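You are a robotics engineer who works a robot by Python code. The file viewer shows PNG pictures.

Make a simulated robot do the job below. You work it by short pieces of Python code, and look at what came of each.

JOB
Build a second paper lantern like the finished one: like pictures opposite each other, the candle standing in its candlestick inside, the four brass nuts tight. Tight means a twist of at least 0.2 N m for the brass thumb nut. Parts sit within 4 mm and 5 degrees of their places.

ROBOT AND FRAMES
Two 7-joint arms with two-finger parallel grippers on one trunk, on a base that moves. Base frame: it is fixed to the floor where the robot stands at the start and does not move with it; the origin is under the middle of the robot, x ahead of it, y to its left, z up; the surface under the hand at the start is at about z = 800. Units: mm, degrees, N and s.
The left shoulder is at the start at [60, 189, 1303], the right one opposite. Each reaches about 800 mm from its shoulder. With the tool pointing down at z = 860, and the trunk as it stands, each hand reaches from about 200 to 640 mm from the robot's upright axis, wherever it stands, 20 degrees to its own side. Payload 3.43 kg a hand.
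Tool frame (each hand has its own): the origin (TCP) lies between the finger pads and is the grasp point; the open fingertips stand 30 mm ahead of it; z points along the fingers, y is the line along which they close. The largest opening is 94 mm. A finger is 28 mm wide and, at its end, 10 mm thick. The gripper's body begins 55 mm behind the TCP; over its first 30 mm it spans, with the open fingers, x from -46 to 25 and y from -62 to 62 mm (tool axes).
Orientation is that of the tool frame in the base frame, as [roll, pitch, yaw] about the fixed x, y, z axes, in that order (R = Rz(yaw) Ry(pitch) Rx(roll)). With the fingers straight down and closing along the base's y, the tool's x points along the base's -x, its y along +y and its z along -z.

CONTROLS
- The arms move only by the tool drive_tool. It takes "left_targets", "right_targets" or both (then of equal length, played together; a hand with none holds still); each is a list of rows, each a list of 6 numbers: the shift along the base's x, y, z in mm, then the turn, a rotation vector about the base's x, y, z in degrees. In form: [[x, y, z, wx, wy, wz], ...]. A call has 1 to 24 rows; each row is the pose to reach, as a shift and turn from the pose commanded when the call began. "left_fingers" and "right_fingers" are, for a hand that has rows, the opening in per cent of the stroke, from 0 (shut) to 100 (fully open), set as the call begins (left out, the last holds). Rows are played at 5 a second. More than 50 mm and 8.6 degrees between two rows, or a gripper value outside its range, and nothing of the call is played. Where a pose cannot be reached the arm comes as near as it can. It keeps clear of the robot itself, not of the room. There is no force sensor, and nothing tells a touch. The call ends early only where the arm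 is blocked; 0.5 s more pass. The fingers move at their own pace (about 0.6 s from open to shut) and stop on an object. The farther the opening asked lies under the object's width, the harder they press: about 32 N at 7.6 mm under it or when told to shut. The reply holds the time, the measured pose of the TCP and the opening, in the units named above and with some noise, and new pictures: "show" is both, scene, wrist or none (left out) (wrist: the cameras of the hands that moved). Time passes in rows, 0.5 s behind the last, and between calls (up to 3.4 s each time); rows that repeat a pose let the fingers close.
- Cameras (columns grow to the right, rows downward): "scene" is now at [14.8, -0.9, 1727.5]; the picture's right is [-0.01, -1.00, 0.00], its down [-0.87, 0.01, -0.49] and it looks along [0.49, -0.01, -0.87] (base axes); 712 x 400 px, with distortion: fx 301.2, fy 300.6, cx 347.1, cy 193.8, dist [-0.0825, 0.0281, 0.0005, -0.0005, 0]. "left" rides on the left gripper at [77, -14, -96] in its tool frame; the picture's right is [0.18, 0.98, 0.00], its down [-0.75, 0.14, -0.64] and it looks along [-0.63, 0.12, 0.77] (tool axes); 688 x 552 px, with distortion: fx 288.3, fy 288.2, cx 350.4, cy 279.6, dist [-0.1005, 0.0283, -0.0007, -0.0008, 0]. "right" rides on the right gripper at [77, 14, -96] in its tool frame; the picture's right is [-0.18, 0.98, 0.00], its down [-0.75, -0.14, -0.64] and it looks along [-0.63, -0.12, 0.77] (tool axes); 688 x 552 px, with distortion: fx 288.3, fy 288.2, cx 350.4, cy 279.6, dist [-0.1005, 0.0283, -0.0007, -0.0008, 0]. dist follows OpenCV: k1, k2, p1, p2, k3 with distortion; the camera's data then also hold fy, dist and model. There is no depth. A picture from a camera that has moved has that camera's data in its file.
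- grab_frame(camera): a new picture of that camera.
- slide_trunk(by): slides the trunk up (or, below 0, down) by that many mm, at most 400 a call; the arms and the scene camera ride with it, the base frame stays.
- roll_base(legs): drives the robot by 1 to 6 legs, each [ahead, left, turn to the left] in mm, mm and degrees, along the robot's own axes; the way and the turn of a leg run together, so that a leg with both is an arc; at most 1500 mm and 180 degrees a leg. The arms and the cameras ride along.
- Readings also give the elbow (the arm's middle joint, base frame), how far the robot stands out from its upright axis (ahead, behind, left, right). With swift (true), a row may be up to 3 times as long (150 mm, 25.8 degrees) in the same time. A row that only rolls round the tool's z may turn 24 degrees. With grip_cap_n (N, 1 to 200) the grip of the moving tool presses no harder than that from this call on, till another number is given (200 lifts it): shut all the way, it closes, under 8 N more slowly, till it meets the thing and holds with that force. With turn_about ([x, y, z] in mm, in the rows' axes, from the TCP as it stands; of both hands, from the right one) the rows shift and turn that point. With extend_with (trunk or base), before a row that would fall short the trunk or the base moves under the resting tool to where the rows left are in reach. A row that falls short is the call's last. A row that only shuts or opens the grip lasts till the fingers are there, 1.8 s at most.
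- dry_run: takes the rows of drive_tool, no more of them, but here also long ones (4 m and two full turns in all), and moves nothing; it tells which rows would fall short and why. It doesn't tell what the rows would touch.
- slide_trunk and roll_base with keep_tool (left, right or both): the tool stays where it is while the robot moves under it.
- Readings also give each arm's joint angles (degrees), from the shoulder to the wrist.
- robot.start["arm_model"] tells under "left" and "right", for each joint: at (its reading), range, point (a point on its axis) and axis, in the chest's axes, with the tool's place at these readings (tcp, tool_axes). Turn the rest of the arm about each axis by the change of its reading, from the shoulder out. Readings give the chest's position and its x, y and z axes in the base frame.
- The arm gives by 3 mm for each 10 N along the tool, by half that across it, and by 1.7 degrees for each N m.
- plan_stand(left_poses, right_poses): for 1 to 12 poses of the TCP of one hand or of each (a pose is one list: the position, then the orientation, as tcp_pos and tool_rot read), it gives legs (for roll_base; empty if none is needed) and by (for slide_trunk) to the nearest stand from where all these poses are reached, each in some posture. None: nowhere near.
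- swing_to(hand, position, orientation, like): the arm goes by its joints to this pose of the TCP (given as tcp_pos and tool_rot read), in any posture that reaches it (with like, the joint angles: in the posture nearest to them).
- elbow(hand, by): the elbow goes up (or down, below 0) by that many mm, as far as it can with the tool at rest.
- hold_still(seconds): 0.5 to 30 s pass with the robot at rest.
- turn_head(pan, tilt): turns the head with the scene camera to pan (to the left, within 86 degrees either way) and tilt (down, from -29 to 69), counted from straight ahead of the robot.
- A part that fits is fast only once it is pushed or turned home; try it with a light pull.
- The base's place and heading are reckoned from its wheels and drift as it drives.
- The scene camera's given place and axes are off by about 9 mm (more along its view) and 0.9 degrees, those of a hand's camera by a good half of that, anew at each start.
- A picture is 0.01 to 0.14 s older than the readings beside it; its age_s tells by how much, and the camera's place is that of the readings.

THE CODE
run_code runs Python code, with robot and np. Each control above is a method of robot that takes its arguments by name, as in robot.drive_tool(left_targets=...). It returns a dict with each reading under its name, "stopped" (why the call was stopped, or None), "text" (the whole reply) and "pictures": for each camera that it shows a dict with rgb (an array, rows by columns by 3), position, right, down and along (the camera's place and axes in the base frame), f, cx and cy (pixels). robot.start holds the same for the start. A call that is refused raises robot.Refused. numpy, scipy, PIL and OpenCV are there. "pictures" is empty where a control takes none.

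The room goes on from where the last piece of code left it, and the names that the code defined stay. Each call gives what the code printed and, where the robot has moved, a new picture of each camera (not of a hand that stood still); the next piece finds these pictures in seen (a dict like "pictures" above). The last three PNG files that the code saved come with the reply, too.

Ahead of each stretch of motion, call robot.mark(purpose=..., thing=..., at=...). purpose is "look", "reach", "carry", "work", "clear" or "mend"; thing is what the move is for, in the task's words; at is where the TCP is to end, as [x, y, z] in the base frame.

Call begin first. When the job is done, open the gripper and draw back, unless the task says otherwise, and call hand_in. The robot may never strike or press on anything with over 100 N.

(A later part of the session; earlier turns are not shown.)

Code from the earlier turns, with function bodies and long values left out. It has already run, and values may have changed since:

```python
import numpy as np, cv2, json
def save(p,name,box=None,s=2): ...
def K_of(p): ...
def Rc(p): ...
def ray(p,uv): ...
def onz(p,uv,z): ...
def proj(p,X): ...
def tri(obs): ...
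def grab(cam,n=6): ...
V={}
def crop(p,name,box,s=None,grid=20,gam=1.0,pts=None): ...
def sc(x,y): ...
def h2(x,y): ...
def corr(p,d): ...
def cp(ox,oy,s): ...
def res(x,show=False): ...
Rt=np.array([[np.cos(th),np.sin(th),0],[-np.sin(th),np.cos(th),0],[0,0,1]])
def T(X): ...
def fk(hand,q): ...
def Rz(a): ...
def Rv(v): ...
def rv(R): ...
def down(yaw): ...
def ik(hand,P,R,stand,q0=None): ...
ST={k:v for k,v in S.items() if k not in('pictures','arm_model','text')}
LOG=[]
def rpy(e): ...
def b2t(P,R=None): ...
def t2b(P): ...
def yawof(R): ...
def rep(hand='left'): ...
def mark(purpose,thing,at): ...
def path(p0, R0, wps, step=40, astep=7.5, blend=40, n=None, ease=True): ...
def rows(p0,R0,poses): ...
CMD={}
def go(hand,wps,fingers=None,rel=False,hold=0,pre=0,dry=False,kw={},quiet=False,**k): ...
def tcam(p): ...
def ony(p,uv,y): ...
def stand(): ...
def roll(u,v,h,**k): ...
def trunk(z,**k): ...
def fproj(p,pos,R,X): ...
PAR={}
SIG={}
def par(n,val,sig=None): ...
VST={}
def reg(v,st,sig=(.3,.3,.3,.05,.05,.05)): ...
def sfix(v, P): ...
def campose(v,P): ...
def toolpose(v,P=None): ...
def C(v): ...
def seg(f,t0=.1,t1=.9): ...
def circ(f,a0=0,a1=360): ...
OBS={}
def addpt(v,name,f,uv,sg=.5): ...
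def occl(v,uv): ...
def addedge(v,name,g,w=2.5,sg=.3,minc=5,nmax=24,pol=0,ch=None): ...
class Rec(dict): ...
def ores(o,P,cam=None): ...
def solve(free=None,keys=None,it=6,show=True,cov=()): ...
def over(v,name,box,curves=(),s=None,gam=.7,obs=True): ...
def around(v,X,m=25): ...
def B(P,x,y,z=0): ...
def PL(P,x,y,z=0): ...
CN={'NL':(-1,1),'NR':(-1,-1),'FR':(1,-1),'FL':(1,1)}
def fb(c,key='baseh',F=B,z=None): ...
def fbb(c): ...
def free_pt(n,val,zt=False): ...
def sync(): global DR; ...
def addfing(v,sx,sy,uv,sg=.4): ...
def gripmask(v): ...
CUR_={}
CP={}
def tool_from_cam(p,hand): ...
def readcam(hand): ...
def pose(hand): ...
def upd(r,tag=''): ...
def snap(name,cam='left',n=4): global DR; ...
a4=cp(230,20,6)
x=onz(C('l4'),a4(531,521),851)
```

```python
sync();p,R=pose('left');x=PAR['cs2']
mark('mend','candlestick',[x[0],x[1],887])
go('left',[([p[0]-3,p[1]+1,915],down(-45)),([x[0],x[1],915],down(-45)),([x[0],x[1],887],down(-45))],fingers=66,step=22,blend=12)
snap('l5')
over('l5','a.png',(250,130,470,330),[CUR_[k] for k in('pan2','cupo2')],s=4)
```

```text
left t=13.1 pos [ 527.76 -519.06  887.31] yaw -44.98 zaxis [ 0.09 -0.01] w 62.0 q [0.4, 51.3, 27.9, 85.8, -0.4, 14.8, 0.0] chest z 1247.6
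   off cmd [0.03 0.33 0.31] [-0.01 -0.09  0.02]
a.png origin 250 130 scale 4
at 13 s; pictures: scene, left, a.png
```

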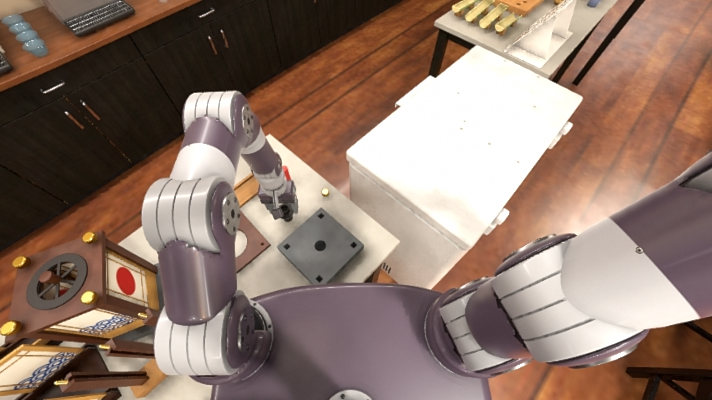

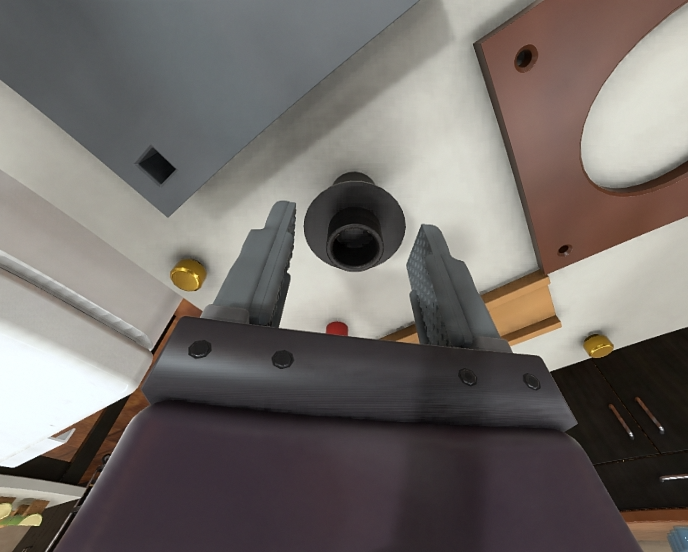

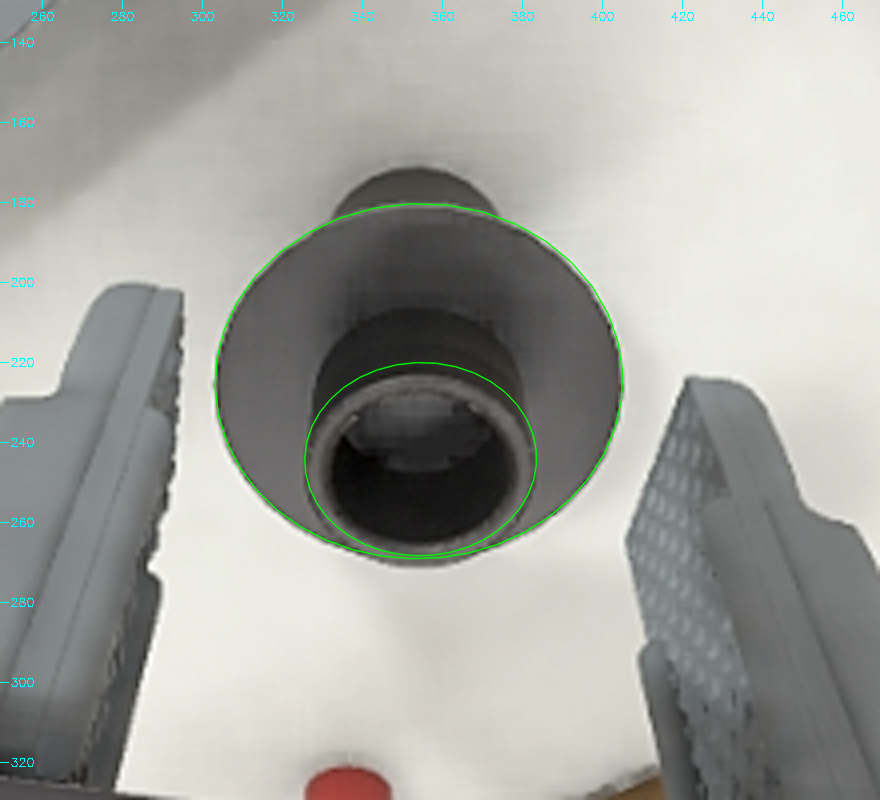

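```python
for k in list(OBS):
    if k[1] in('cup',) and k[0] in('l3','l2','l1','r0','r1','s1'): del OBS[k]
par('cupz',[868.5]);PAR['cupr'][:]=14.3
CUR_['cupo2']=circ(lambda P:(np.r_[P['cs2'],P['cupz'][0]],P['cupr'][0]))
CUR_['cupo']=circ(lambda P:(np.r_[P['cup'][:2],P['cupz'][0]],P['cupr'][0]))
CUR_['peg2']=circ(lambda P:(np.r_[P['cs2'],P['tabz'][0]+1],P['pegr'][0]),80,190);PAR['pegr'][:]=14
CUR_['hole']=circ(lambda P:(B(P,0,0),P['holer'][0]));PAR['holer'][:]=16.5
for it in range(2):
    w=[2.5,1.2][it]
    for k in['pan2','bNRFR','bFRFL','pNRFR','pFRFL','pNLNR','peg2']: addedge('l5',k,CUR_[k],w=w)
    addedge('l5','cupo2',circ(lambda P:(np.r_[P['cs2'],P['cupz'][0]],P['cupr'][0]),80,190),w=w);addedge('l4','cupo2',CUR_['cupo2'],w=w,minc=3)
    addedge('l2','hole',CUR_['hole'],w=w,minc=3)
    solve(show=['l2','l3','l4','l5'] if it else False,cov=['cal_left','base','basez','tabz','pan','cs2','cupz','cupr','pegr','holer'] if it else [])
sync();rep()
over('l2','a.png',(270,5,320,60),[CUR_['hole']],s=14,gam=.5)
p,R=pose('left');print('in hand',R.T@(np.r_[PAR['cs2'],PAR['cupz']]-p))
mark('reach','candlestick',p)
go('left',[],fingers=0,hold=1,rel=True,kw=dict(grip_cap_n=20))
snap('l6');over('l6','b.png',(250,130,470,330),[CUR_[k] for k in('pan2','cupo2','peg2')],s=4)
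```

```text
l2 241 mad 0.18 [ 0.19  0.1   0.14  0.02 -0.03  0.02] []
l3 131 mad 0.10 [ 0.27 -0.33 -0.11 -0.02 -0.01  0.01] []
l4 115 mad 0.08 [-0.25  0.13  0.17  0.02 -0.   -0.02] []
l5 139 mad 0.12 [-0.21  0.1  -0.24 -0.02  0.02  0.  ] []
cal_left [-2.35 -0.44 -3.86 -0.75 -0.32  0.4 ] +- [0.17 0.33 0.93 0.04 0.05 0.06]
base [ 370.92 -517.47   -0.05] +- [0.47 0.48 0.12]
basez [836.69] +- [0.86]
tabz [802.71] +- [0.88]
pan [850.37  27.57] +- [0.9  0.07]
cs2 [ 527.72 -519.32] +- [0.5  0.55]
cupz [867.36] +- [0.88]
cupr [13.95] +- [0.05]
pegr [15.56] +- [0.16]
holer [16.51] +- [0.14]
left t=13.1 pos [ 527.73 -518.89  887.31] yaw -44.98 zaxis [ 0.09 -0.01] w 62.0 q [0.4, 51.3, 27.9, 85.8, -0.4, 14.8, 0.0] chest z 1247.6
a.png origin 270 5 scale 14
in hand [-0.27 -0.33 19.95]
left t=14.7 pos [ 525.92 -517.92  886.96] yaw -44.92 zaxis [ 0.43 -0.1 ] w 28.2 q [0.3, 51.1, 28.1, 86.1, -1.0, 14.4, 0.8] chest z 1247.6
   off cmd [-1.78  1.3  -0.04] [-0.1  -0.43  0.08]
b.png origin 250 130 scale 4
at 15 s; pictures: scene, left, a.png, b.png
```

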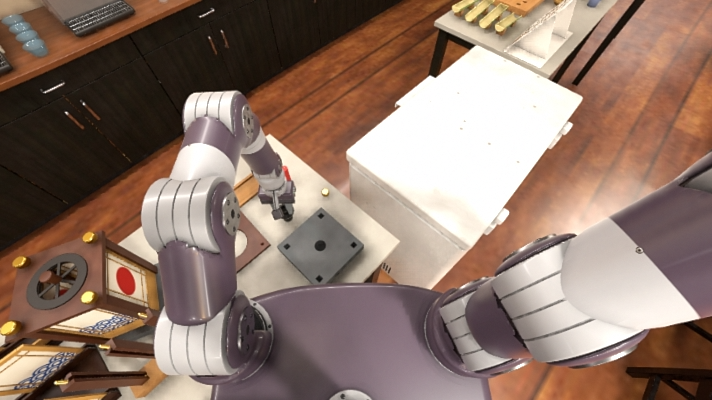

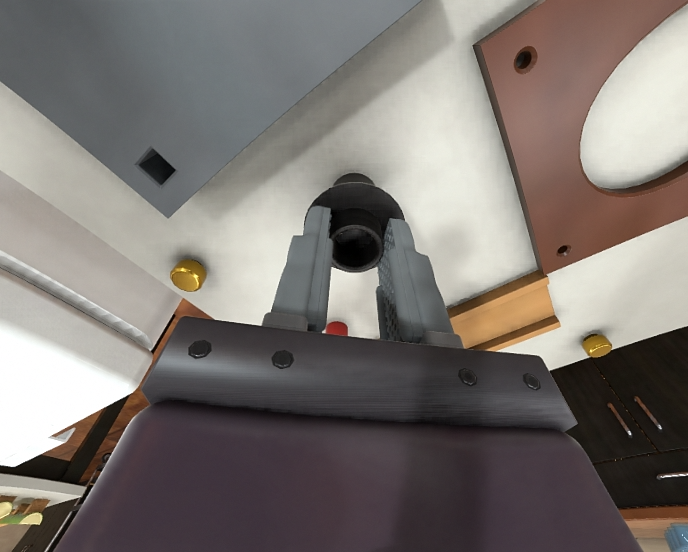

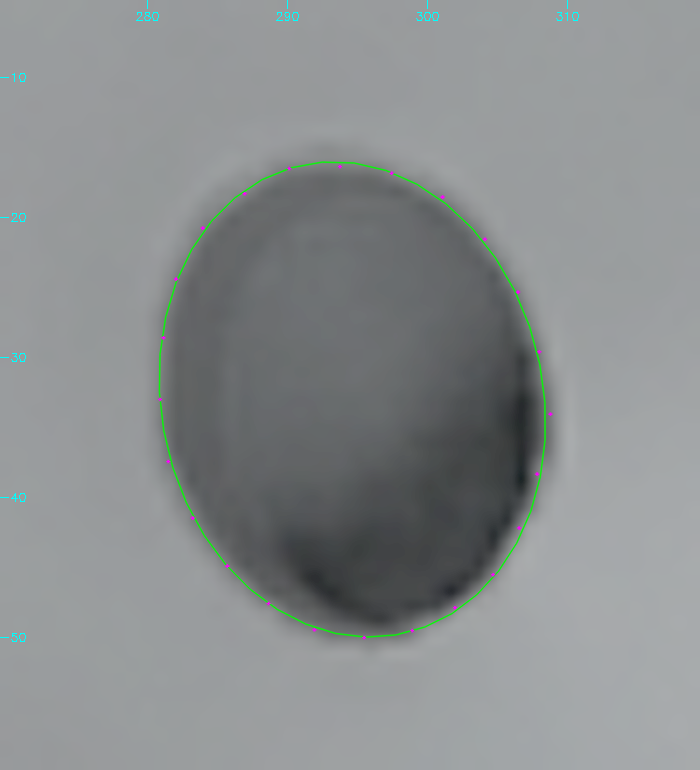

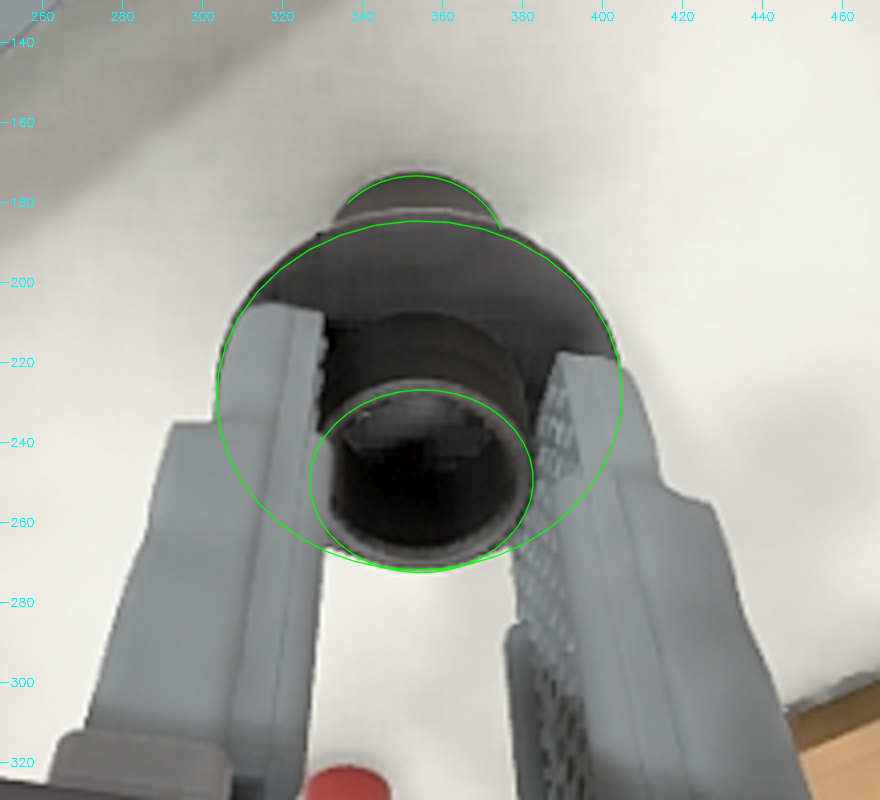

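```python
for v in VST:
    if V[v]['cam']=='left': SIG['v_'+v][:]=(.7,.7,.7,.08,.08,.08)
for it in range(2):
    for k in['bNRFR','bFRFL','pNRFR','pFRFL','pNLNR']: addedge('l6',k,CUR_[k],w=[4,1.5][it])
    solve(show=['l0','l1','l2','l3','l4','l5','l6'] if it else False,cov=['cal_left','base','basez','baseh','pitch','tabz','pan','cs2','cupz','platez','ctop'] if it else [])
for v in('l3','l4','l5','l6'):
    p,R=toolpose(v);st=V[v]['ST'];q,Rq,_=fk('left',st['left_joint angles']);A=np.array(st['chest axes']).T
    print(v,'fit',p,'cam',b2t(Rt.T@V[v]['tcp'][0])-p,'read',b2t(st['left_tcp_pos'])-p,'fk',b2t(A@q+st['chest position'])-p,np.degrees(R[:2,2]))
```

```text
l2 241 mad 0.16 [ 0.79  0.1   1.    0.05 -0.02  0.04] []
l1 6 mad 0.06 [-0.03 -0.23  0.24 -0.05 -0.01 -0.02] []
l0 30 mad 0.05 [-0.19 -0.13 -0.04  0.    0.02 -0.02] [('fing-11', 0.7)]
l3 131 mad 0.08 [ 0.21 -0.36 -0.44  0.   -0.03  0.  ] [('pFR', 0.2)]
l4 115 mad 0.07 [-0.62  0.17 -0.26  0.03 -0.07 -0.02] []
l5 139 mad 0.10 [-0.73  0.28 -0.57 -0.03  0.    0.  ] []
l6 74 mad 0.07 [ 0.35 -0.17 -0.12 -0.04  0.06 -0.02] []
cal_left [-2.04  0.02 -3.   -0.58 -0.41  0.33] +- [0.23 0.36 0.98 0.07 0.08 0.08]
base [ 370.37 -518.53   -0.16] +- [0.48 0.55 0.14]
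basez [835.61] +- [0.94]
baseh [91.83] +- [0.18]
pitch [69.79] +- [0.16]
tabz [801.67] +- [0.97]
pan [848.96  27.65] +- [0.98 0.09]
cs2 [ 527.69 -520.8 ] +- [0.59 0.71]
cupz [866.12] +- [0.95]
platez [812.32] +- [1.]
ctop [ 632.91 -613.21  879.82] +- [0.81 0.98 0.94]
l3 fit [ 581.61 -540.19  935.83] cam [0.02 1.72 0.44] read [ 1.05  1.59 -0.53] fk [-0.41  3.57  0.13] [-0.13  0.07]
l4 fit [ 582.91 -540.1   884.97] cam [0.86 1.21 0.26] read [-0.16  1.89 -1.77] fk [ 0.73  3.33 -1.13] [ 0.1  -0.09]
l5 fit [ 526.82 -519.83  886.75] cam [0.92 0.94 0.57] read [-0.51  2.77 -0.25] fk [ 0.32  2.8  -0.95] [ 0.09 -0.04]
l6 fit [ 526.09 -519.29  886.84] cam [-0.17  1.38  0.12] read [ 0.81  1.68 -0.74] fk [-0.    3.03 -1.1 ] [ 0.37 -0.14]
at 15 s; pictures: none, as the robot has not moved
```

```python
VSIG=(.55,.55,.55,.06,.06,.06)
for v in VST: SIG['v_'+v][:]=VSIG
_snap=snap
def snap(name,cam='left',n=4):
    q=_snap(name,cam,n);SIG['v_'+name][:]=VSIG;return q
def pose(hand):
    if hand not in CP: readcam(hand)
    p,R=CP[hand];R2=rpy(ST[hand+'_tool_rot'])
    return b2t(.62*p+.38*np.array(ST[hand+'_tcp_pos']),Rv(.35*rv(R2@R.T))@R)
def go(hand,wps,fingers=None,hold=0,pre=0,dry=False,kw={},quiet=False,learn=.4,**k):
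    p0,R0=CMD[hand]
    ps=[(p0,R0)]*pre+(path(p0,R0,wps,**k) if wps else []);ps=ps+[ps[-1] if ps else (p0,R0)]*hold
    if dry:
        ps=ps[::-1][::int(np.ceil(len(ps)/24))][::-1]
        print(robot.dry_run(**{hand+'_targets':rows(p0,R0,ps)})['text'],len(ps));return
    while ps:
        a={hand+'_targets':rows(p0,R0,ps[:24])}
        if fingers is not None: a[hand+'_fingers']=float(fingers)
        r_=robot.drive_tool(**a,**kw);upd(r_,hand);p0,R0=ps[:24][-1];CMD[hand]=(p0,R0);ps=ps[24:]
        if r_.get('stopped'): CMD[hand]=pose(hand);break
    p,R=pose(hand)
    if not quiet: rep(hand);print('   off cmd',p-p0,rv(R@R0.T))
    if learn and not r_.get('stopped') and np.linalg.norm(p-p0)<3: CMD[hand]=(p0+learn*(p-p0),Rv(learn*rv(R@R0.T))@R0)
    return r_
def nudge(d,w=(0,0,0),hand='left',**k):
    p,R=CMD[hand];k.setdefault('learn',0);return go(hand,[(p+np.array(d,float),Rv(w)@R)],**k)
par('sockh',[6.7]);par('sockz',[-1.5],[1.])
def sockc(c,i):
    q=[(-1,1),(-1,-1),(1,-1),(1,1),(-1,1)]
    return seg(lambda P:[B(P,CN[c][0]*P['pitch'][0]+q[j][0]*P['sockh'][0],CN[c][1]*P['pitch'][0]+q[j][1]*P['sockh'][0],P['sockz'][0]) for j in(i,i+1)],.18,.82)
for c in CN:
    for i in range(4): CUR_['s%s%d'%(c,i)]=sockc(c,i)
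for it in range(2):
    for v,cs in dict(l2=['NR','FR','FL'],l3=['FR'],l5=['FR'],l6=['FR']).items():
        for c in cs:
            OBS.pop((v,'s'+c),None)
            for i in range(4): addedge(v,'s%s%d'%(c,i),CUR_['s%s%d'%(c,i)],w=[2.5,1.2][it])
    solve(show=['l2','l3','l4','l5','l6'] if it else False,cov=['base','basez','pitch','sockh','sockz'] if it else [])
sync();CMD['left']=(toolpose('l5')[0]*.5+toolpose('l6')[0]*.5,down(-45))
p=CMD['left'][0];h=B(PAR,0,0);zt=p[2]+(h[2]-PAR['tabz'][0])+12
mark('carry','candlestick',[h[0],h[1],p[2]+15])
go('left',[([p[0],p[1],zt+12],down(-45)),([h[0]+25,h[1],zt+12],down(-66)),([h[0],h[1],zt],down(-70))],step=32,blend=18)
snap('l7');over('l7','a.png',(100,0,600,330),[CUR_[k] for k in CUR_ if k[0] in 'sh' or k[:2] in('bN','bF')],s=2)
```

```text
l2 280 mad 0.18 [ 1.04 -0.1   0.72  0.05 -0.01  0.07] []
l3 169 mad 0.08 [ 0.2  -0.31 -0.35 -0.01 -0.01  0.01] []
l4 115 mad 0.08 [-0.63  0.22 -0.19  0.03 -0.06 -0.01] []
l5 171 mad 0.09 [-0.85  0.35 -0.42 -0.03  0.01 -0.04] []
l6 106 mad 0.09 [ 0.24 -0.13 -0.   -0.04  0.04 -0.04] []
base [ 370.49 -517.92   -0.15] +- [0.78 0.83 0.13]
basez [835.58] +- [0.93]
pitch [69.83] +- [0.12]
sockh [7.31] +- [0.02]
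sockz [-1.25] +- [0.08]
left t=17.2 pos [ 369.91 -518.77  932.53] yaw -70.11 zaxis [ 0.26 -0.05] w 28.2 q [-21.2, 32.9, 36.5, 106.9, -5.1, 3.5, 1.3] chest z 1248.6
   off cmd [-0.58 -0.85 -0.22] [-0.05 -0.26 -0.11]
a.png origin 100 0 scale 2
at 17 s; pictures: scene, left, a.png
```

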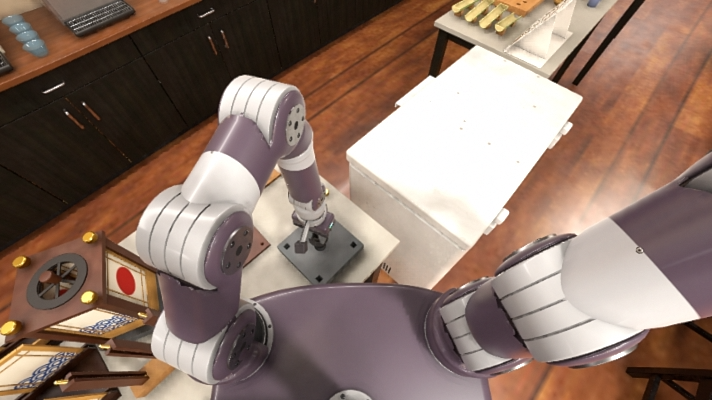

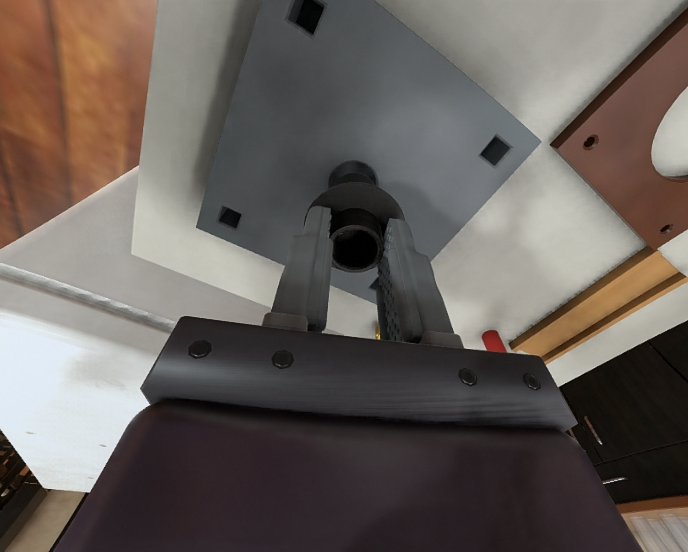

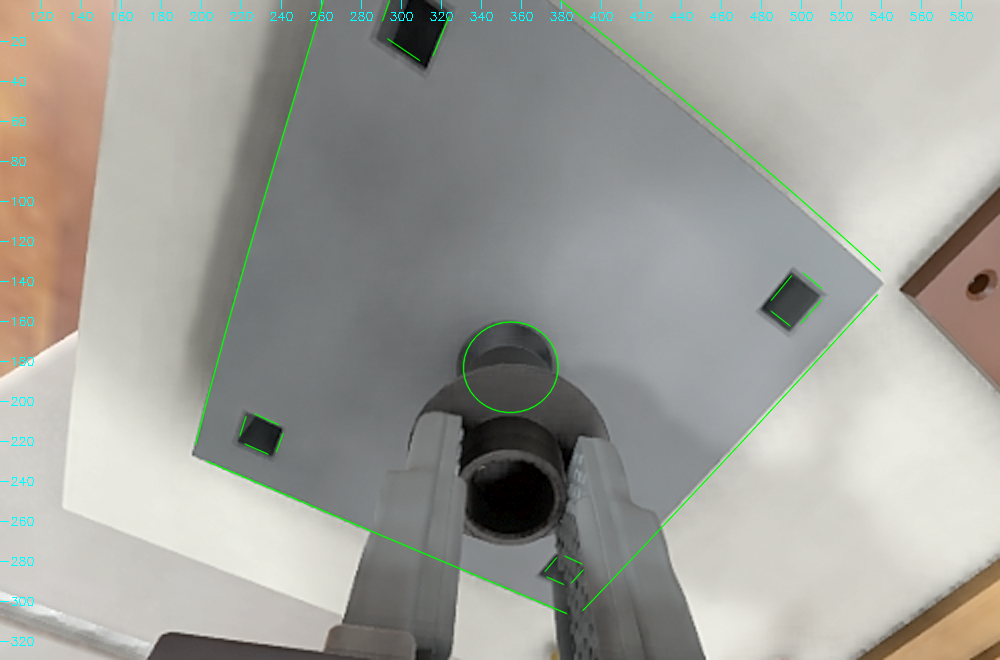

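```python
def basefit(v,cs,sides,ws=(4,2,1.2),show=True,extra=(),cov=(),full=True):
    for n,w in enumerate(ws):
        for k in list(sides)+list(extra): addedge(v,k,CUR_[k],w=w,minc=4)
        for c in cs:
            for i in range(4): addedge(v,'s%s%d'%(c,i),CUR_['s%s%d'%(c,i)],w=min(w,3),minc=4)
        last=n==len(ws)-1
        if last and full: solve(show=[v] if show else False,cov=cov,it=3)
        else: solve(free=lambda q:q=='v_'+v,keys=lambda k:k[0]==v,show=[v] if last and show else False)
basefit('l7',['NL','NR','FL'],['bNLNR','bNRFR','bFRFL','bFLNL','pNLNR','pNRFR'],cov=['cal_left','base','basez','baseh','pitch','tabz'])
def inhand(name,f):   # f(P,t): points in the part's frame; part pose in the tool frame is P[name]
    def g(P,t,v=None):
        p,R=toolpose(v,P);a=P[name];return p+(a[:3]+f(P,t)@Rv(a[3:]).T)@R.T
    return g
def ring(zf,rf,a0=0,a1=360):
    return lambda P,t:np.c_[rf(P)*np.cos(np.radians(a0+(a1-a0)*t)),rf(P)*np.sin(np.radians(a0+(a1-a0)*t)),zf(P)+0*t]
par('ih_cs',[0,0,20.5,0,0,0],[2,1,1,.5,2,.01])
G={'ipeg':inhand('ih_cs',ring(lambda P:P['cupz'][0]-P['tabz'][0]-1,lambda P:P['pegr'][0],-60,40)),
   'ipan':inhand('ih_cs',ring(lambda P:P['cupz'][0]-P['pan'][0],lambda P:P['pan'][1],-80,80)),
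   'icup':inhand('ih_cs',ring(lambda P:0,lambda P:P['cupr'][0],-50,40)),'icup2':inhand('ih_cs',ring(lambda P:0,lambda P:P['cupr'][0],140,220))}
for w in(3,1.2):
    for v in('l6','l7'):
        for k,g in G.items(): addedge(v,k,g,w=w,minc=2)
    solve(free=lambda q:q=='ih_cs',keys=lambda k:k[1] in G,cov=['ih_cs'])
p,R=toolpose('l7');a=PAR['ih_cs'];pb=p+R@(a[:3]+Rv(a[3:])@[0,0,PAR['cupz'][0]-PAR['tabz'][0]]);print('peg bottom',pb,'hole',B(PAR,0,0),'axis',np.degrees((R@Rv(a[3:]))[:2,2]))
over('l7','a.png',(290,145,420,285),list(G.values())+[CUR_['hole']],s=7,gam=.45)
```

```text
l7 155 mad 0.15 [0.02 0.87 0.88 0.06 0.01 0.18] []
cal_left [-2.37  0.17 -3.82 -0.59 -0.29  0.25] +- [0.2  0.36 0.89 0.06 0.07 0.07]
base [ 371.1  -517.36    0.  ] +- [0.77 0.8  0.13]
basez [835.87] +- [0.88]
baseh [91.72] +- [0.14]
pitch [69.92] +- [0.11]
tabz [802.12] +- [0.91]
l6 47 mad 0.17 [ 0.2  -0.43 -0.23 -0.02  0.   -0.07] []
l7 51 mad 0.25 [0.02 0.87 0.88 0.06 0.01 0.18] [('ipan', 0.7)]
ih_cs [-2.77  0.73 23.24  0.27  0.04 -0.  ] +- [0.14 0.08 0.23 0.16 0.11 0.01]
l6 64 mad 0.16 [ 0.2  -0.43 -0.23 -0.02  0.   -0.07] []
l7 65 mad 0.38 [0.02 0.87 0.88 0.06 0.01 0.18] [('ipan', 0.8)]
ih_cs [-2.88  0.57 23.14  0.1   0.21  0.  ] +- [0.12 0.09 0.21 0.15 0.1  0.01]
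peg bottom [ 372.86 -519.75  845.78] hole [ 371.1  -517.36  835.87] axis [0.06 0.15]
a.png origin 290 145 scale 7
at 17 s; pictures: a.png
```

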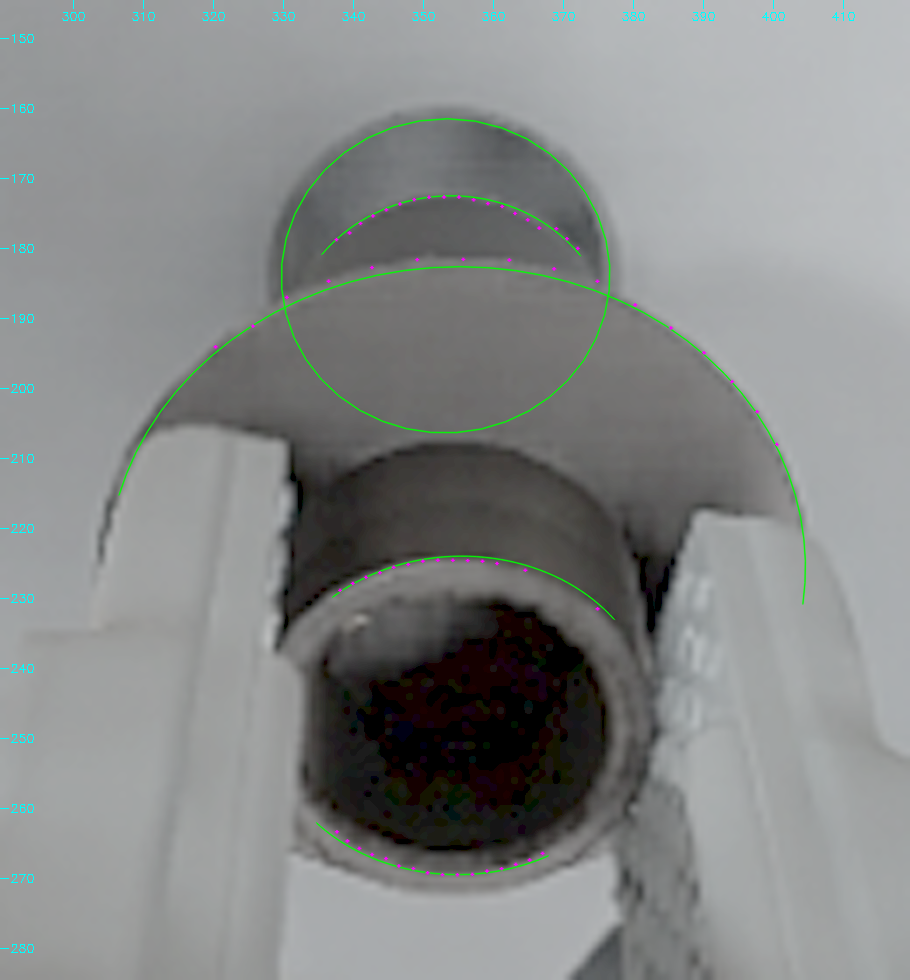

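```python
for v in('l6','l7'): OBS.pop((v,'icup2'))
z=toolpose('l6')[0][2]-PAR['cupz'][0];print(z)
par('ih_cs',[0,0,z,0,0,0],[2,1,.02,.5,2,.01])
solve(free=lambda q:q=='ih_cs',keys=lambda k:k[1] in G,cov=['ih_cs'])
p,R=toolpose('l7');a=PAR['ih_cs'];pb=p+R@(a[:3]+Rv(a[3:])@[0,0,PAR['cupz'][0]-PAR['tabz'][0]]);print('peg bottom',pb,'hole',B(PAR,0,0),'axis',np.degrees((R@Rv(a[3:]))[:2,2]))
p6,R6=toolpose('l6');print('at grasp',p6+R6@(a[:3]+Rv(a[3:])@[0,0,PAR['cupz'][0]-PAR['tabz'][0]]),PAR['cs2'],PAR['pegr'])
par('holer2',[17.5]);addedge('l7','hole2',circ(lambda P:(B(P,0,0),P['holer2'][0]),40,170),w=1.5,minc=2)
par('hole_l7',B(PAR,0,0)[:2]);addedge('l7','hole3',circ(lambda P:(np.r_[P['hole_l7'],P['basez']],P['holer2'][0]),15,195),w=2,minc=2);OBS.pop(('l7','hole2'),None)
solve(free=lambda q:q in('hole_l7','holer2'),keys=lambda k:k[1]=='hole3',cov=['hole_l7','holer2'])
```

```text
20.285057758324342
l6 48 mad 0.08 [ 0.2  -0.43 -0.23 -0.02  0.   -0.07] []
l7 49 mad 0.17 [0.02 0.87 0.88 0.06 0.01 0.18] []
ih_cs [-1.63 -0.03 20.28 -0.21 -0.13 -0.  ] +- [0.04 0.08 0.02 0.15 0.08 0.01]
peg bottom [ 372.31 -519.03  848.63] hole [ 371.1  -517.36  835.87] axis [ 0.46 -0.07]
at grasp [ 528.99 -519.01  802.14] [ 528.44 -519.08] [15.95]
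l7 23 mad 0.23 [0.02 0.87 0.88 0.06 0.01 0.18] []
hole_l7 [ 371.02 -517.71] +- [0.17 0.29]
holer2 [17.74] +- [0.22]
at 17 s; pictures: none, as the robot has not moved
```

```python
over('l2','a.png',(270,5,320,60),[circ(lambda P,d=d:(B(P,0,0,-d),16.4),200,330) for d in(10,20,30)],s=14,gam=.5,obs=False)
def sq(c,h,z): 
    q=[(-1,1),(-1,-1),(1,-1),(1,1),(-1,1)]
    return [seg(lambda P,i=i:[B(P,CN[c][0]*P['pitch'][0]+q[j][0]*h,CN[c][1]*P['pitch'][0]+q[j][1]*h,z) for j in(i,i+1)],0,1) for i in range(4)]
over('l2','b.png',(195,0,230,35),sq('NR',7.3,-20)+sq('NR',7.3,-30),s=20,gam=.4,obs=False)
crop(V['l7'],'c.png',(280,0,335,45),16,gam=.4,grid=10)
```

```text
a.png origin 270 5 scale 14
b.png origin 195 0 scale 20
c.png origin 280 0 scale 16
at 17 s; pictures: a.png, b.png, c.png
```

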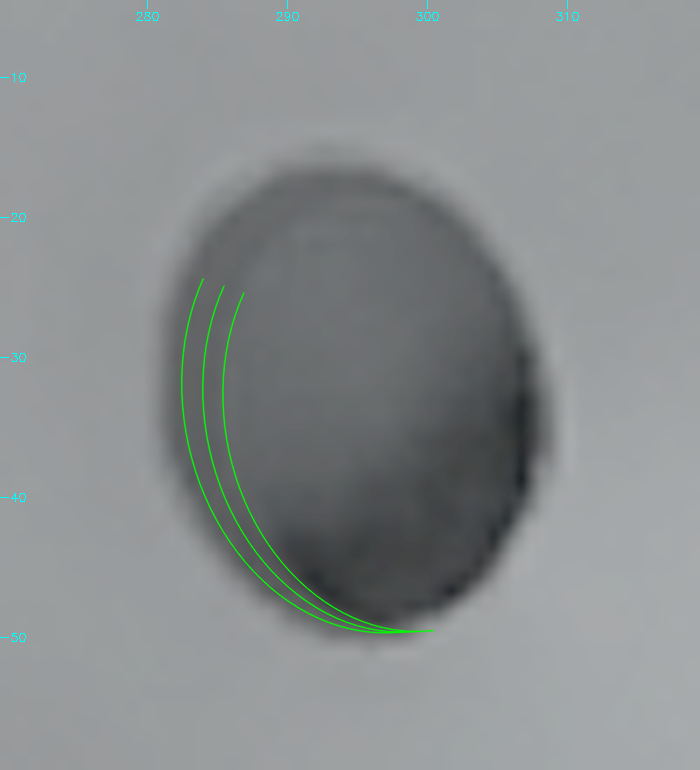

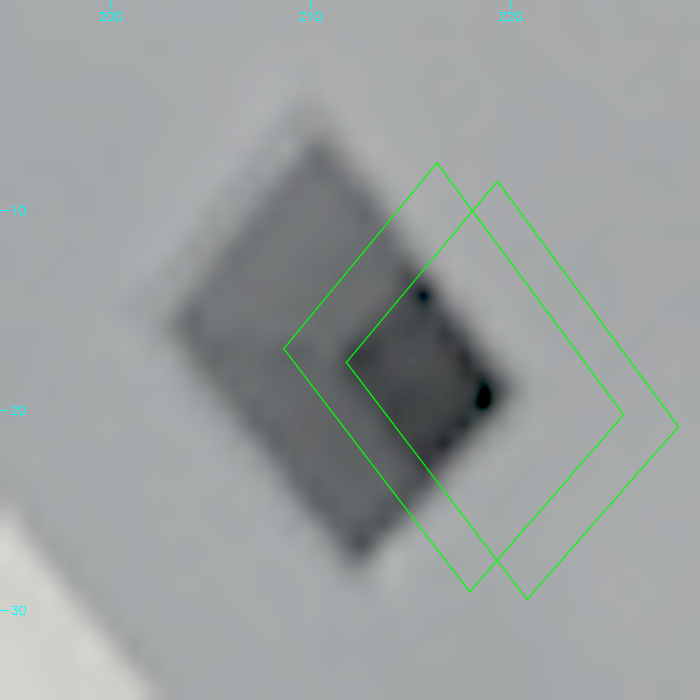

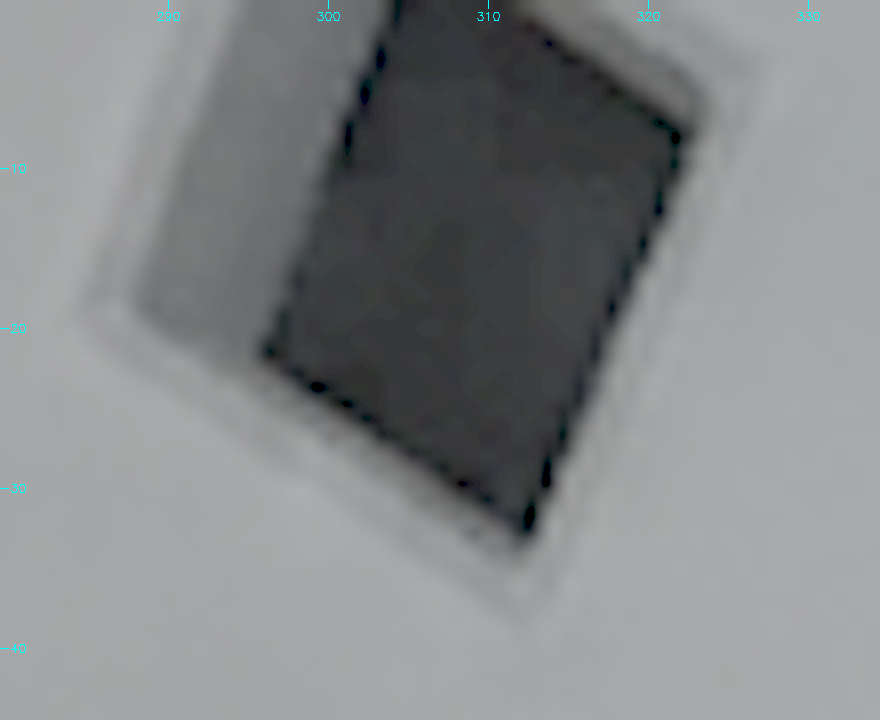

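```python
p,R=CMD['left'];d=np.array([-1.2,1.5,0])
go('left',[(p+d+[0,0,-8],R),(p+d+[0,0,-20],R)],step=7,blend=2,learn=0)
snap('l8');basefit('l8',['NR','FL'],['bNLNR','bNRFR','bFRFL','bFLNL','pNLNR','pNRFR'],full=False)
print(toolpose('l8')[0],toolpose('l7')[0])
over('l8','a.png',(290,145,420,285),list(G.values())+[CUR_['hole']],s=6,gam=.45)
```

```text
left t=18.3 pos [ 369.78 -516.74  912.79] yaw -70.11 zaxis [0.25 0.05] w 28.2 q [-21.2, 34.7, 40.4, 102.8, -8.6, 2.0, 4.8] chest z 1248.6
   off cmd [0.72 0.02 0.13] [ 0.07 -0.15 -0.07]
l8 139 mad 0.17 [-0.74  0.18  1.78  0.    0.01  0.15] []
[ 370.44 -516.32  913.95] [ 371.18 -517.4   933.24]
a.png origin 290 145 scale 6
at 18 s; pictures: scene, left, a.png
```

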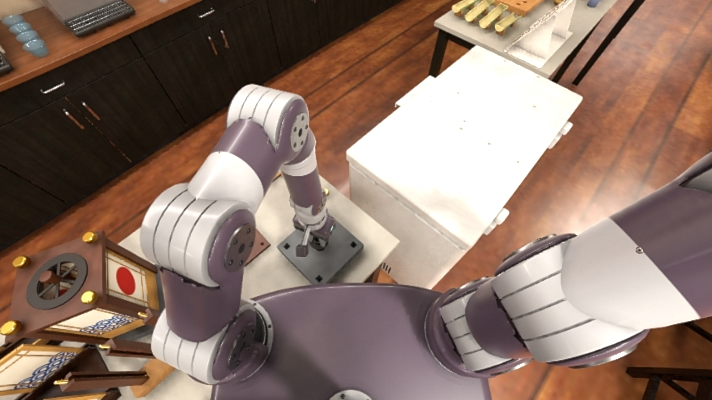

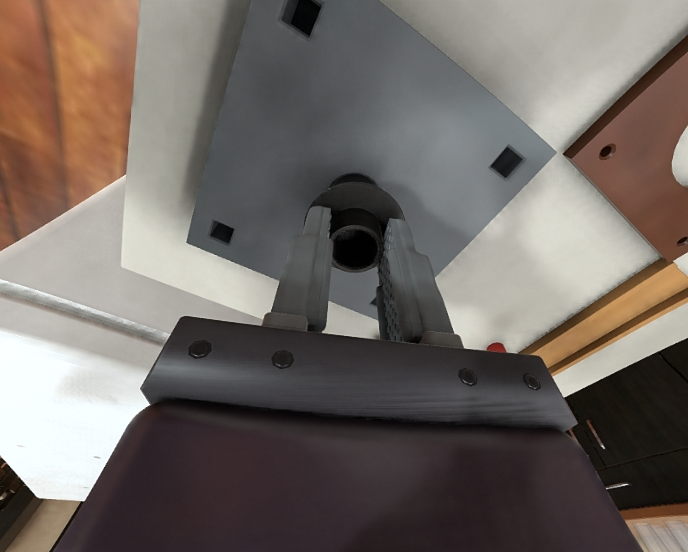

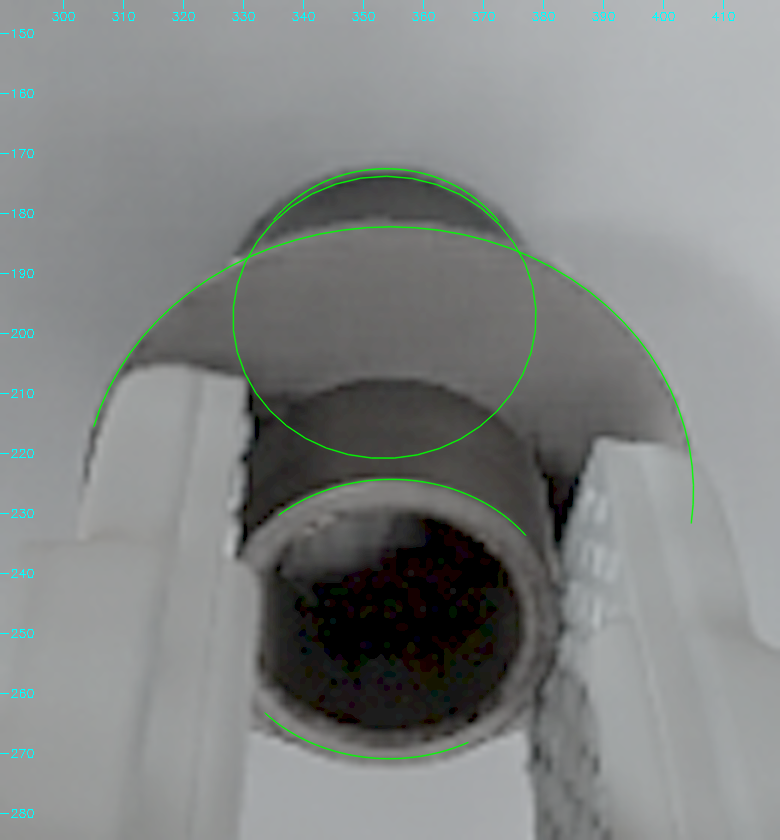

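```python
mark('work','candlestick',CMD['left'][0]+[0,0,-26])
nudge([0,0,-26],step=7)
snap('l9');basefit('l9',['NR','FL'],['bNLNR','bNRFR','bFRFL','bFLNL','pNLNR','pNRFR'],full=False)
print(toolpose('l9')[0],toolpose('l8')[0])
over('l9','a.png',(290,145,420,285),list(G.values())+[CUR_['hole']],s=6,gam=.45)
```

```text
left t=20.0 pos [ 369.15 -517.    890.7 ] yaw -69.93 zaxis [ 0.43 -0.22] w 28.1 q [-21.2, 35.8, 46.9, 95.5, -11.6, 1.5, 8.1] chest z 1250.0
   off cmd [ 0.09 -0.24  4.04] [-0.2  -0.33  0.12]
l9 130 mad 0.14 [-0.16 -0.06 -0.54  0.12 -0.05  0.19] [('pNRFR', -0.8)]
[ 370.31 -516.79  890.53] [ 370.44 -516.32  913.95]
a.png origin 290 145 scale 6
at 20 s; pictures: scene, left, a.png
```

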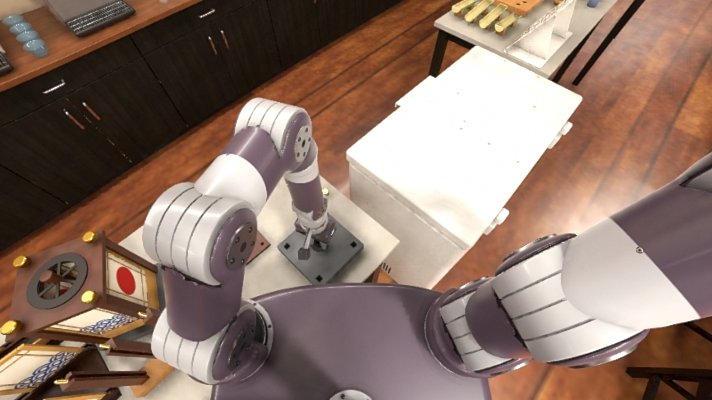

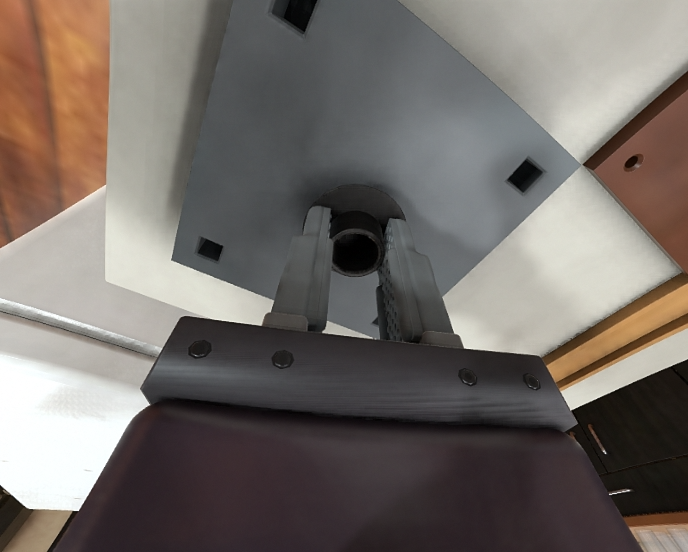

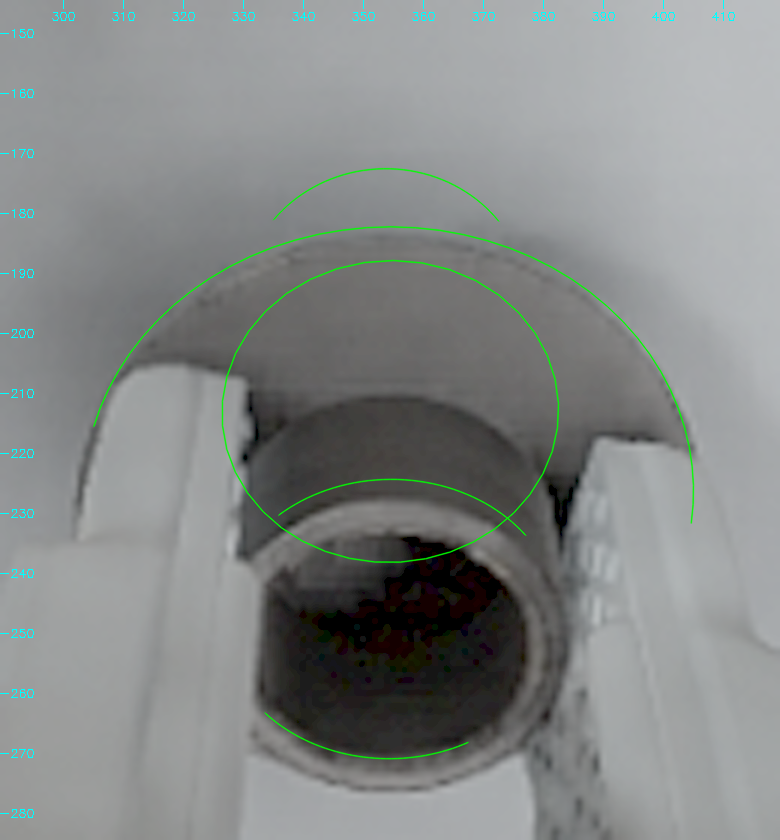

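```python
par('cs3',[371,-517.5,873.],[.3,.3,5])
g1=circ(lambda P:(P['cs3'],P['cupr'][0]),60,160);g2=circ(lambda P:(P['cs3']-[0,0,P['cupz'][0]-P['pan'][0]],P['pan'][1]),30,190);g3=circ(lambda P:(P['cs3'],P['cupr'][0]+.4),250,330)
for w in(3,1.2):
    addedge('l9','c1',g1,w=w,minc=2);addedge('l9','c2',g2,w=w,minc=2);addedge('l9','c3',g3,w=w,minc=2)
    solve(free=lambda q:q=='cs3',keys=lambda k:k[0]=='l9',cov=['cs3'])
print('peg depth',PAR['basez'][0]-(PAR['cs3'][2]-(PAR['cupz'][0]-PAR['tabz'][0])), 'base thick',PAR['basez']-PAR['tabz'])
over('l9','a.png',(290,165,420,285),[g1,g2,g3],s=6,gam=.45)
im=V['l2']['rgb'][10:56,274:316].astype(float).mean(2);im=np.clip((im-35)/(95-35),0,1)*255
crop(np.dstack([im]*3).astype(np.uint8),'b.png',(0,0,42,46),18,grid=0)
print(V['l2']['rgb'][32,278:292].mean(1))
for d in(20,25,28,30): print(d,proj(C('l2'),circ(lambda P:(B(P,0,0,-d),16.4))(PAR,np.linspace(0,1,200))).min(0))
for k in list(OBS):
    if k[1] in('c1','c2','c3','hole3') or k[1] in G: del OBS[k]
```

```text
l9 166 mad 0.18 [-0.16 -0.06 -0.54  0.12 -0.05  0.19] [('pNRFR', -0.8)]
cs3 [ 370.43 -517.21  875.93] +- [0.17 0.14 0.32]
l9 178 mad 0.15 [-0.16 -0.06 -0.54  0.12 -0.05  0.19] [('pNRFR', -0.8)]
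cs3 [ 370.09 -516.96  876.58] +- [0.12 0.12 0.23]
peg depth 23.62137465080491 base thick [33.75]
a.png origin 290 165 scale 6
b.png origin 0 0 scale 18
[92.67 92.33 88.   63.67 40.33 39.33 37.67 38.67 46.   44.   45.33 46.   47.67 47.  ]
20 [283.95  17.58]
25 [284.68  17.92]
28 [285.1   18.12]
30 [285.39  18.25]
at 20 s; pictures: a.png, b.png
```

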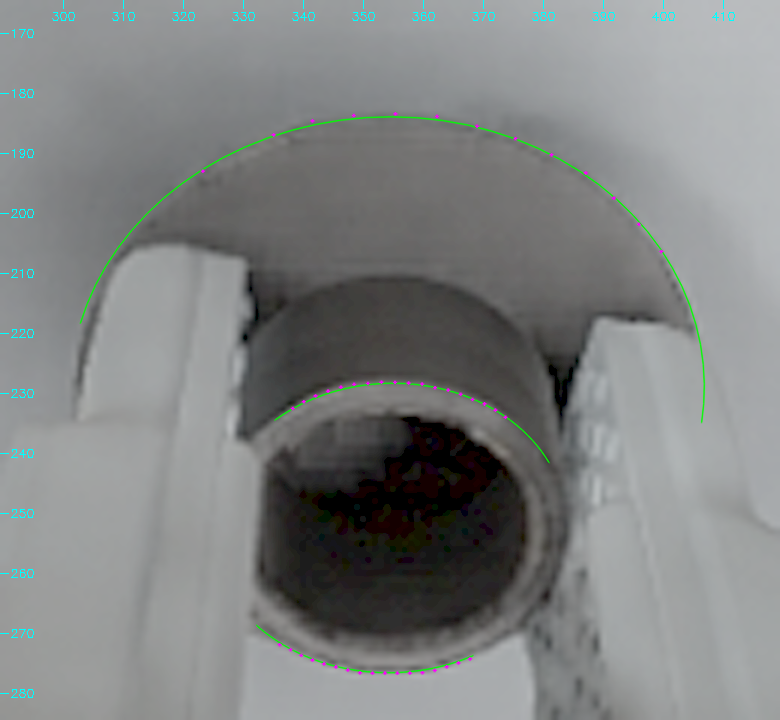

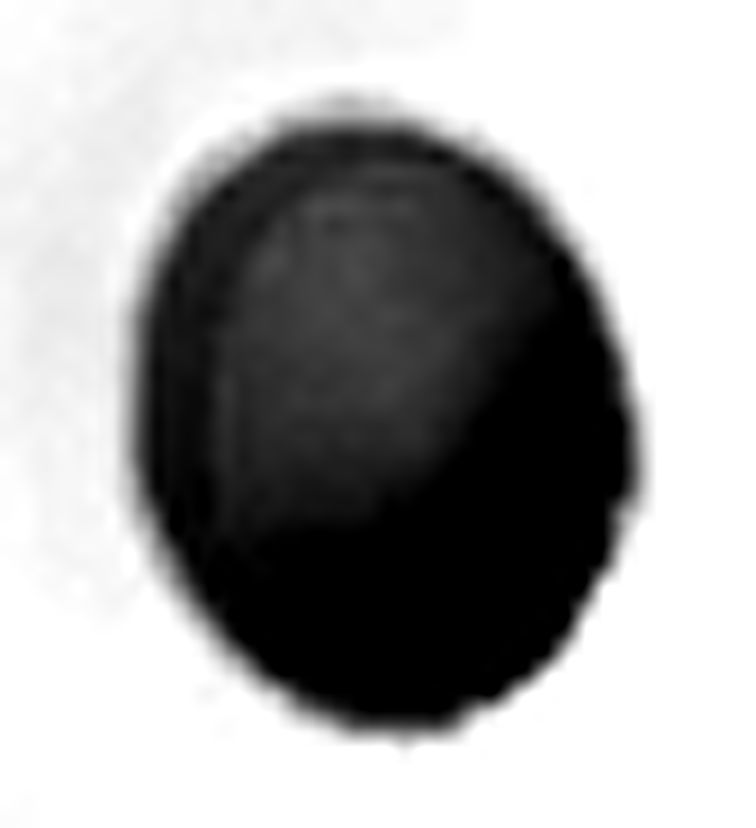

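```python
def csfit(v):
    basefit(v,['NR','FL'],['bNLNR','bNRFR','bFRFL','bFLNL','pNLNR'],full=False,show=False)
    PAR['cs3'][2]=toolpose(v)[0][2]-14
    for w in(4,1.2):
        addedge(v,'c1',g1,w=w,minc=2);addedge(v,'c2',g2,w=w,minc=2);addedge(v,'c3',g3,w=w,minc=2)
        solve(free=lambda q:q=='cs3',keys=lambda k:k[0]==v,show=False)
    print('tool',toolpose(v)[0],'cmd',CMD['left'][0],'cup',PAR['cs3'],'peg depth',PAR['basez'][0]-(PAR['cs3'][2]-(PAR['cupz'][0]-PAR['tabz'][0])))
    over(v,'a.png',(290,165,420,285),[g1,g2,g3],s=5,gam=.45)
    for k in('c1','c2','c3'): OBS.pop((v,k),None)
nudge([0,0,-6],step=2.5,ease=False)
snap('l10');csfit('l10')
```

```text
left t=20.9 pos [ 368.32 -517.78  887.62] yaw -69.89 zaxis [ 0.38 -0.29] w 28.2 q [-21.2, 36.2, 47.2, 94.9, -11.7, 1.2, 8.2] chest z 1249.2
   off cmd [-0.74 -1.02  6.96] [-0.27 -0.27  0.16]
tool [ 370.29 -516.84  887.81] cmd [ 369.06 -516.76  880.66] cup [ 369.98 -516.99  876.53] peg depth 23.668227739967847
a.png origin 290 165 scale 5
at 21 s; pictures: scene, a.png
```

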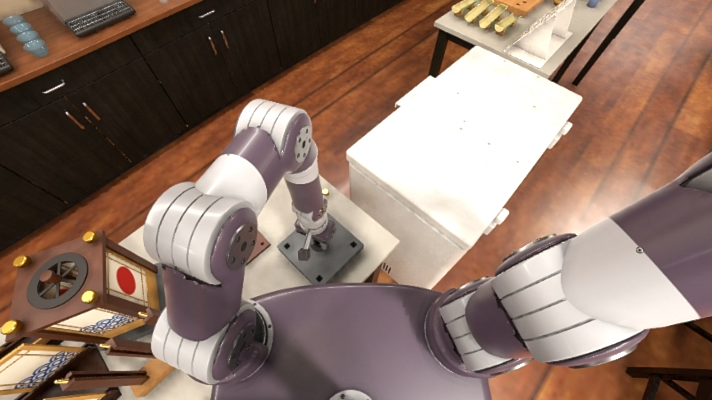

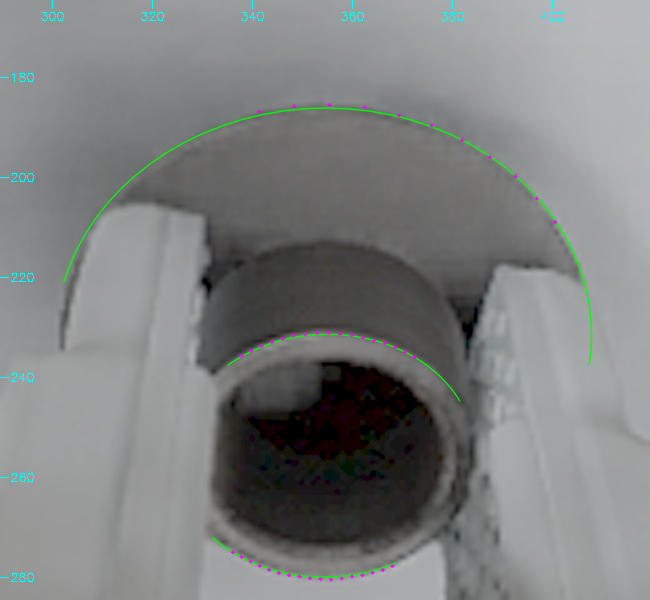

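```python
def enh(v,name,box,lo,hi,s,curves=()):
    im=V[v]['rgb'].astype(float).mean(2);im=np.clip((im-lo)/(hi-lo),0,1)*255
    keep=V[v]['rgb'];V[v]['rgb']=np.dstack([im]*3).astype(np.uint8);over(v,name,box,curves,s=s,gam=1,obs=False);V[v]['rgb']=keep
print(V['l7']['rgb'][165:182:2,330:378:3].mean(2).round())
enh('l7','a.png',(322,152,385,195),10,70,18)
enh('l7','b.png',(322,152,385,195),10,70,18,[circ(lambda P,d=d:(B(P,0,0,-d),16.3)) for d in(1.3,24,30)])
enh('l2','c.png',(274,10,316,56),30,70,18,[circ(lambda P,d=d:(B(P,0,0,-d),16.3),90,330) for d in(1.3,24,30)])
```

```text
[[ 74.  70.  72.  49.  40.  48.  49.  48.  43.  35.  30.  28.  46.  88. 103. 108.]
 [ 73.  69.  46.  39.  42.  46.  50.  50.  42.  34.  29.  29.  33.  52.  95. 103.]
 [ 68.  56.  34.  40.  42.  46.  51.  47.  40.  36.  31.  34.  36.  36.  65. 101.]
 [ 65.  39.  35.  37.  42.  50.  52.  48.  40.  37.  36.  35.  37.  38.  46.  92.]
 [ 57.  27.  34.  38.  43.  50.  41.  29.  27.  33.  48.  36.  36.  36.  36.  74.]
 [ 37.  26.  32.  40.  41.  24.  26.  27.  27.  28.  30.  32.  40.  29.  32.  68.]
 [ 26.  27.  28.  35.  26.  26.  26.  27.  28.  28.  29.  32.  31.  28.  23.  51.]
 [ 26.  27.  29.  27.  27.  26.  26.  28.  28.  29.  30.  33.  33.  36.  20.  28.]
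 [ 28.  27.  28.  28.  26.  26.  25.  36.  27.  27.  29.  30.  33.  35.  40.  29.]]
a.png origin 322 152 scale 18
b.png origin 322 152 scale 18
c.png origin 274 10 scale 18
at 21 s; pictures: a.png, b.png, c.png
```

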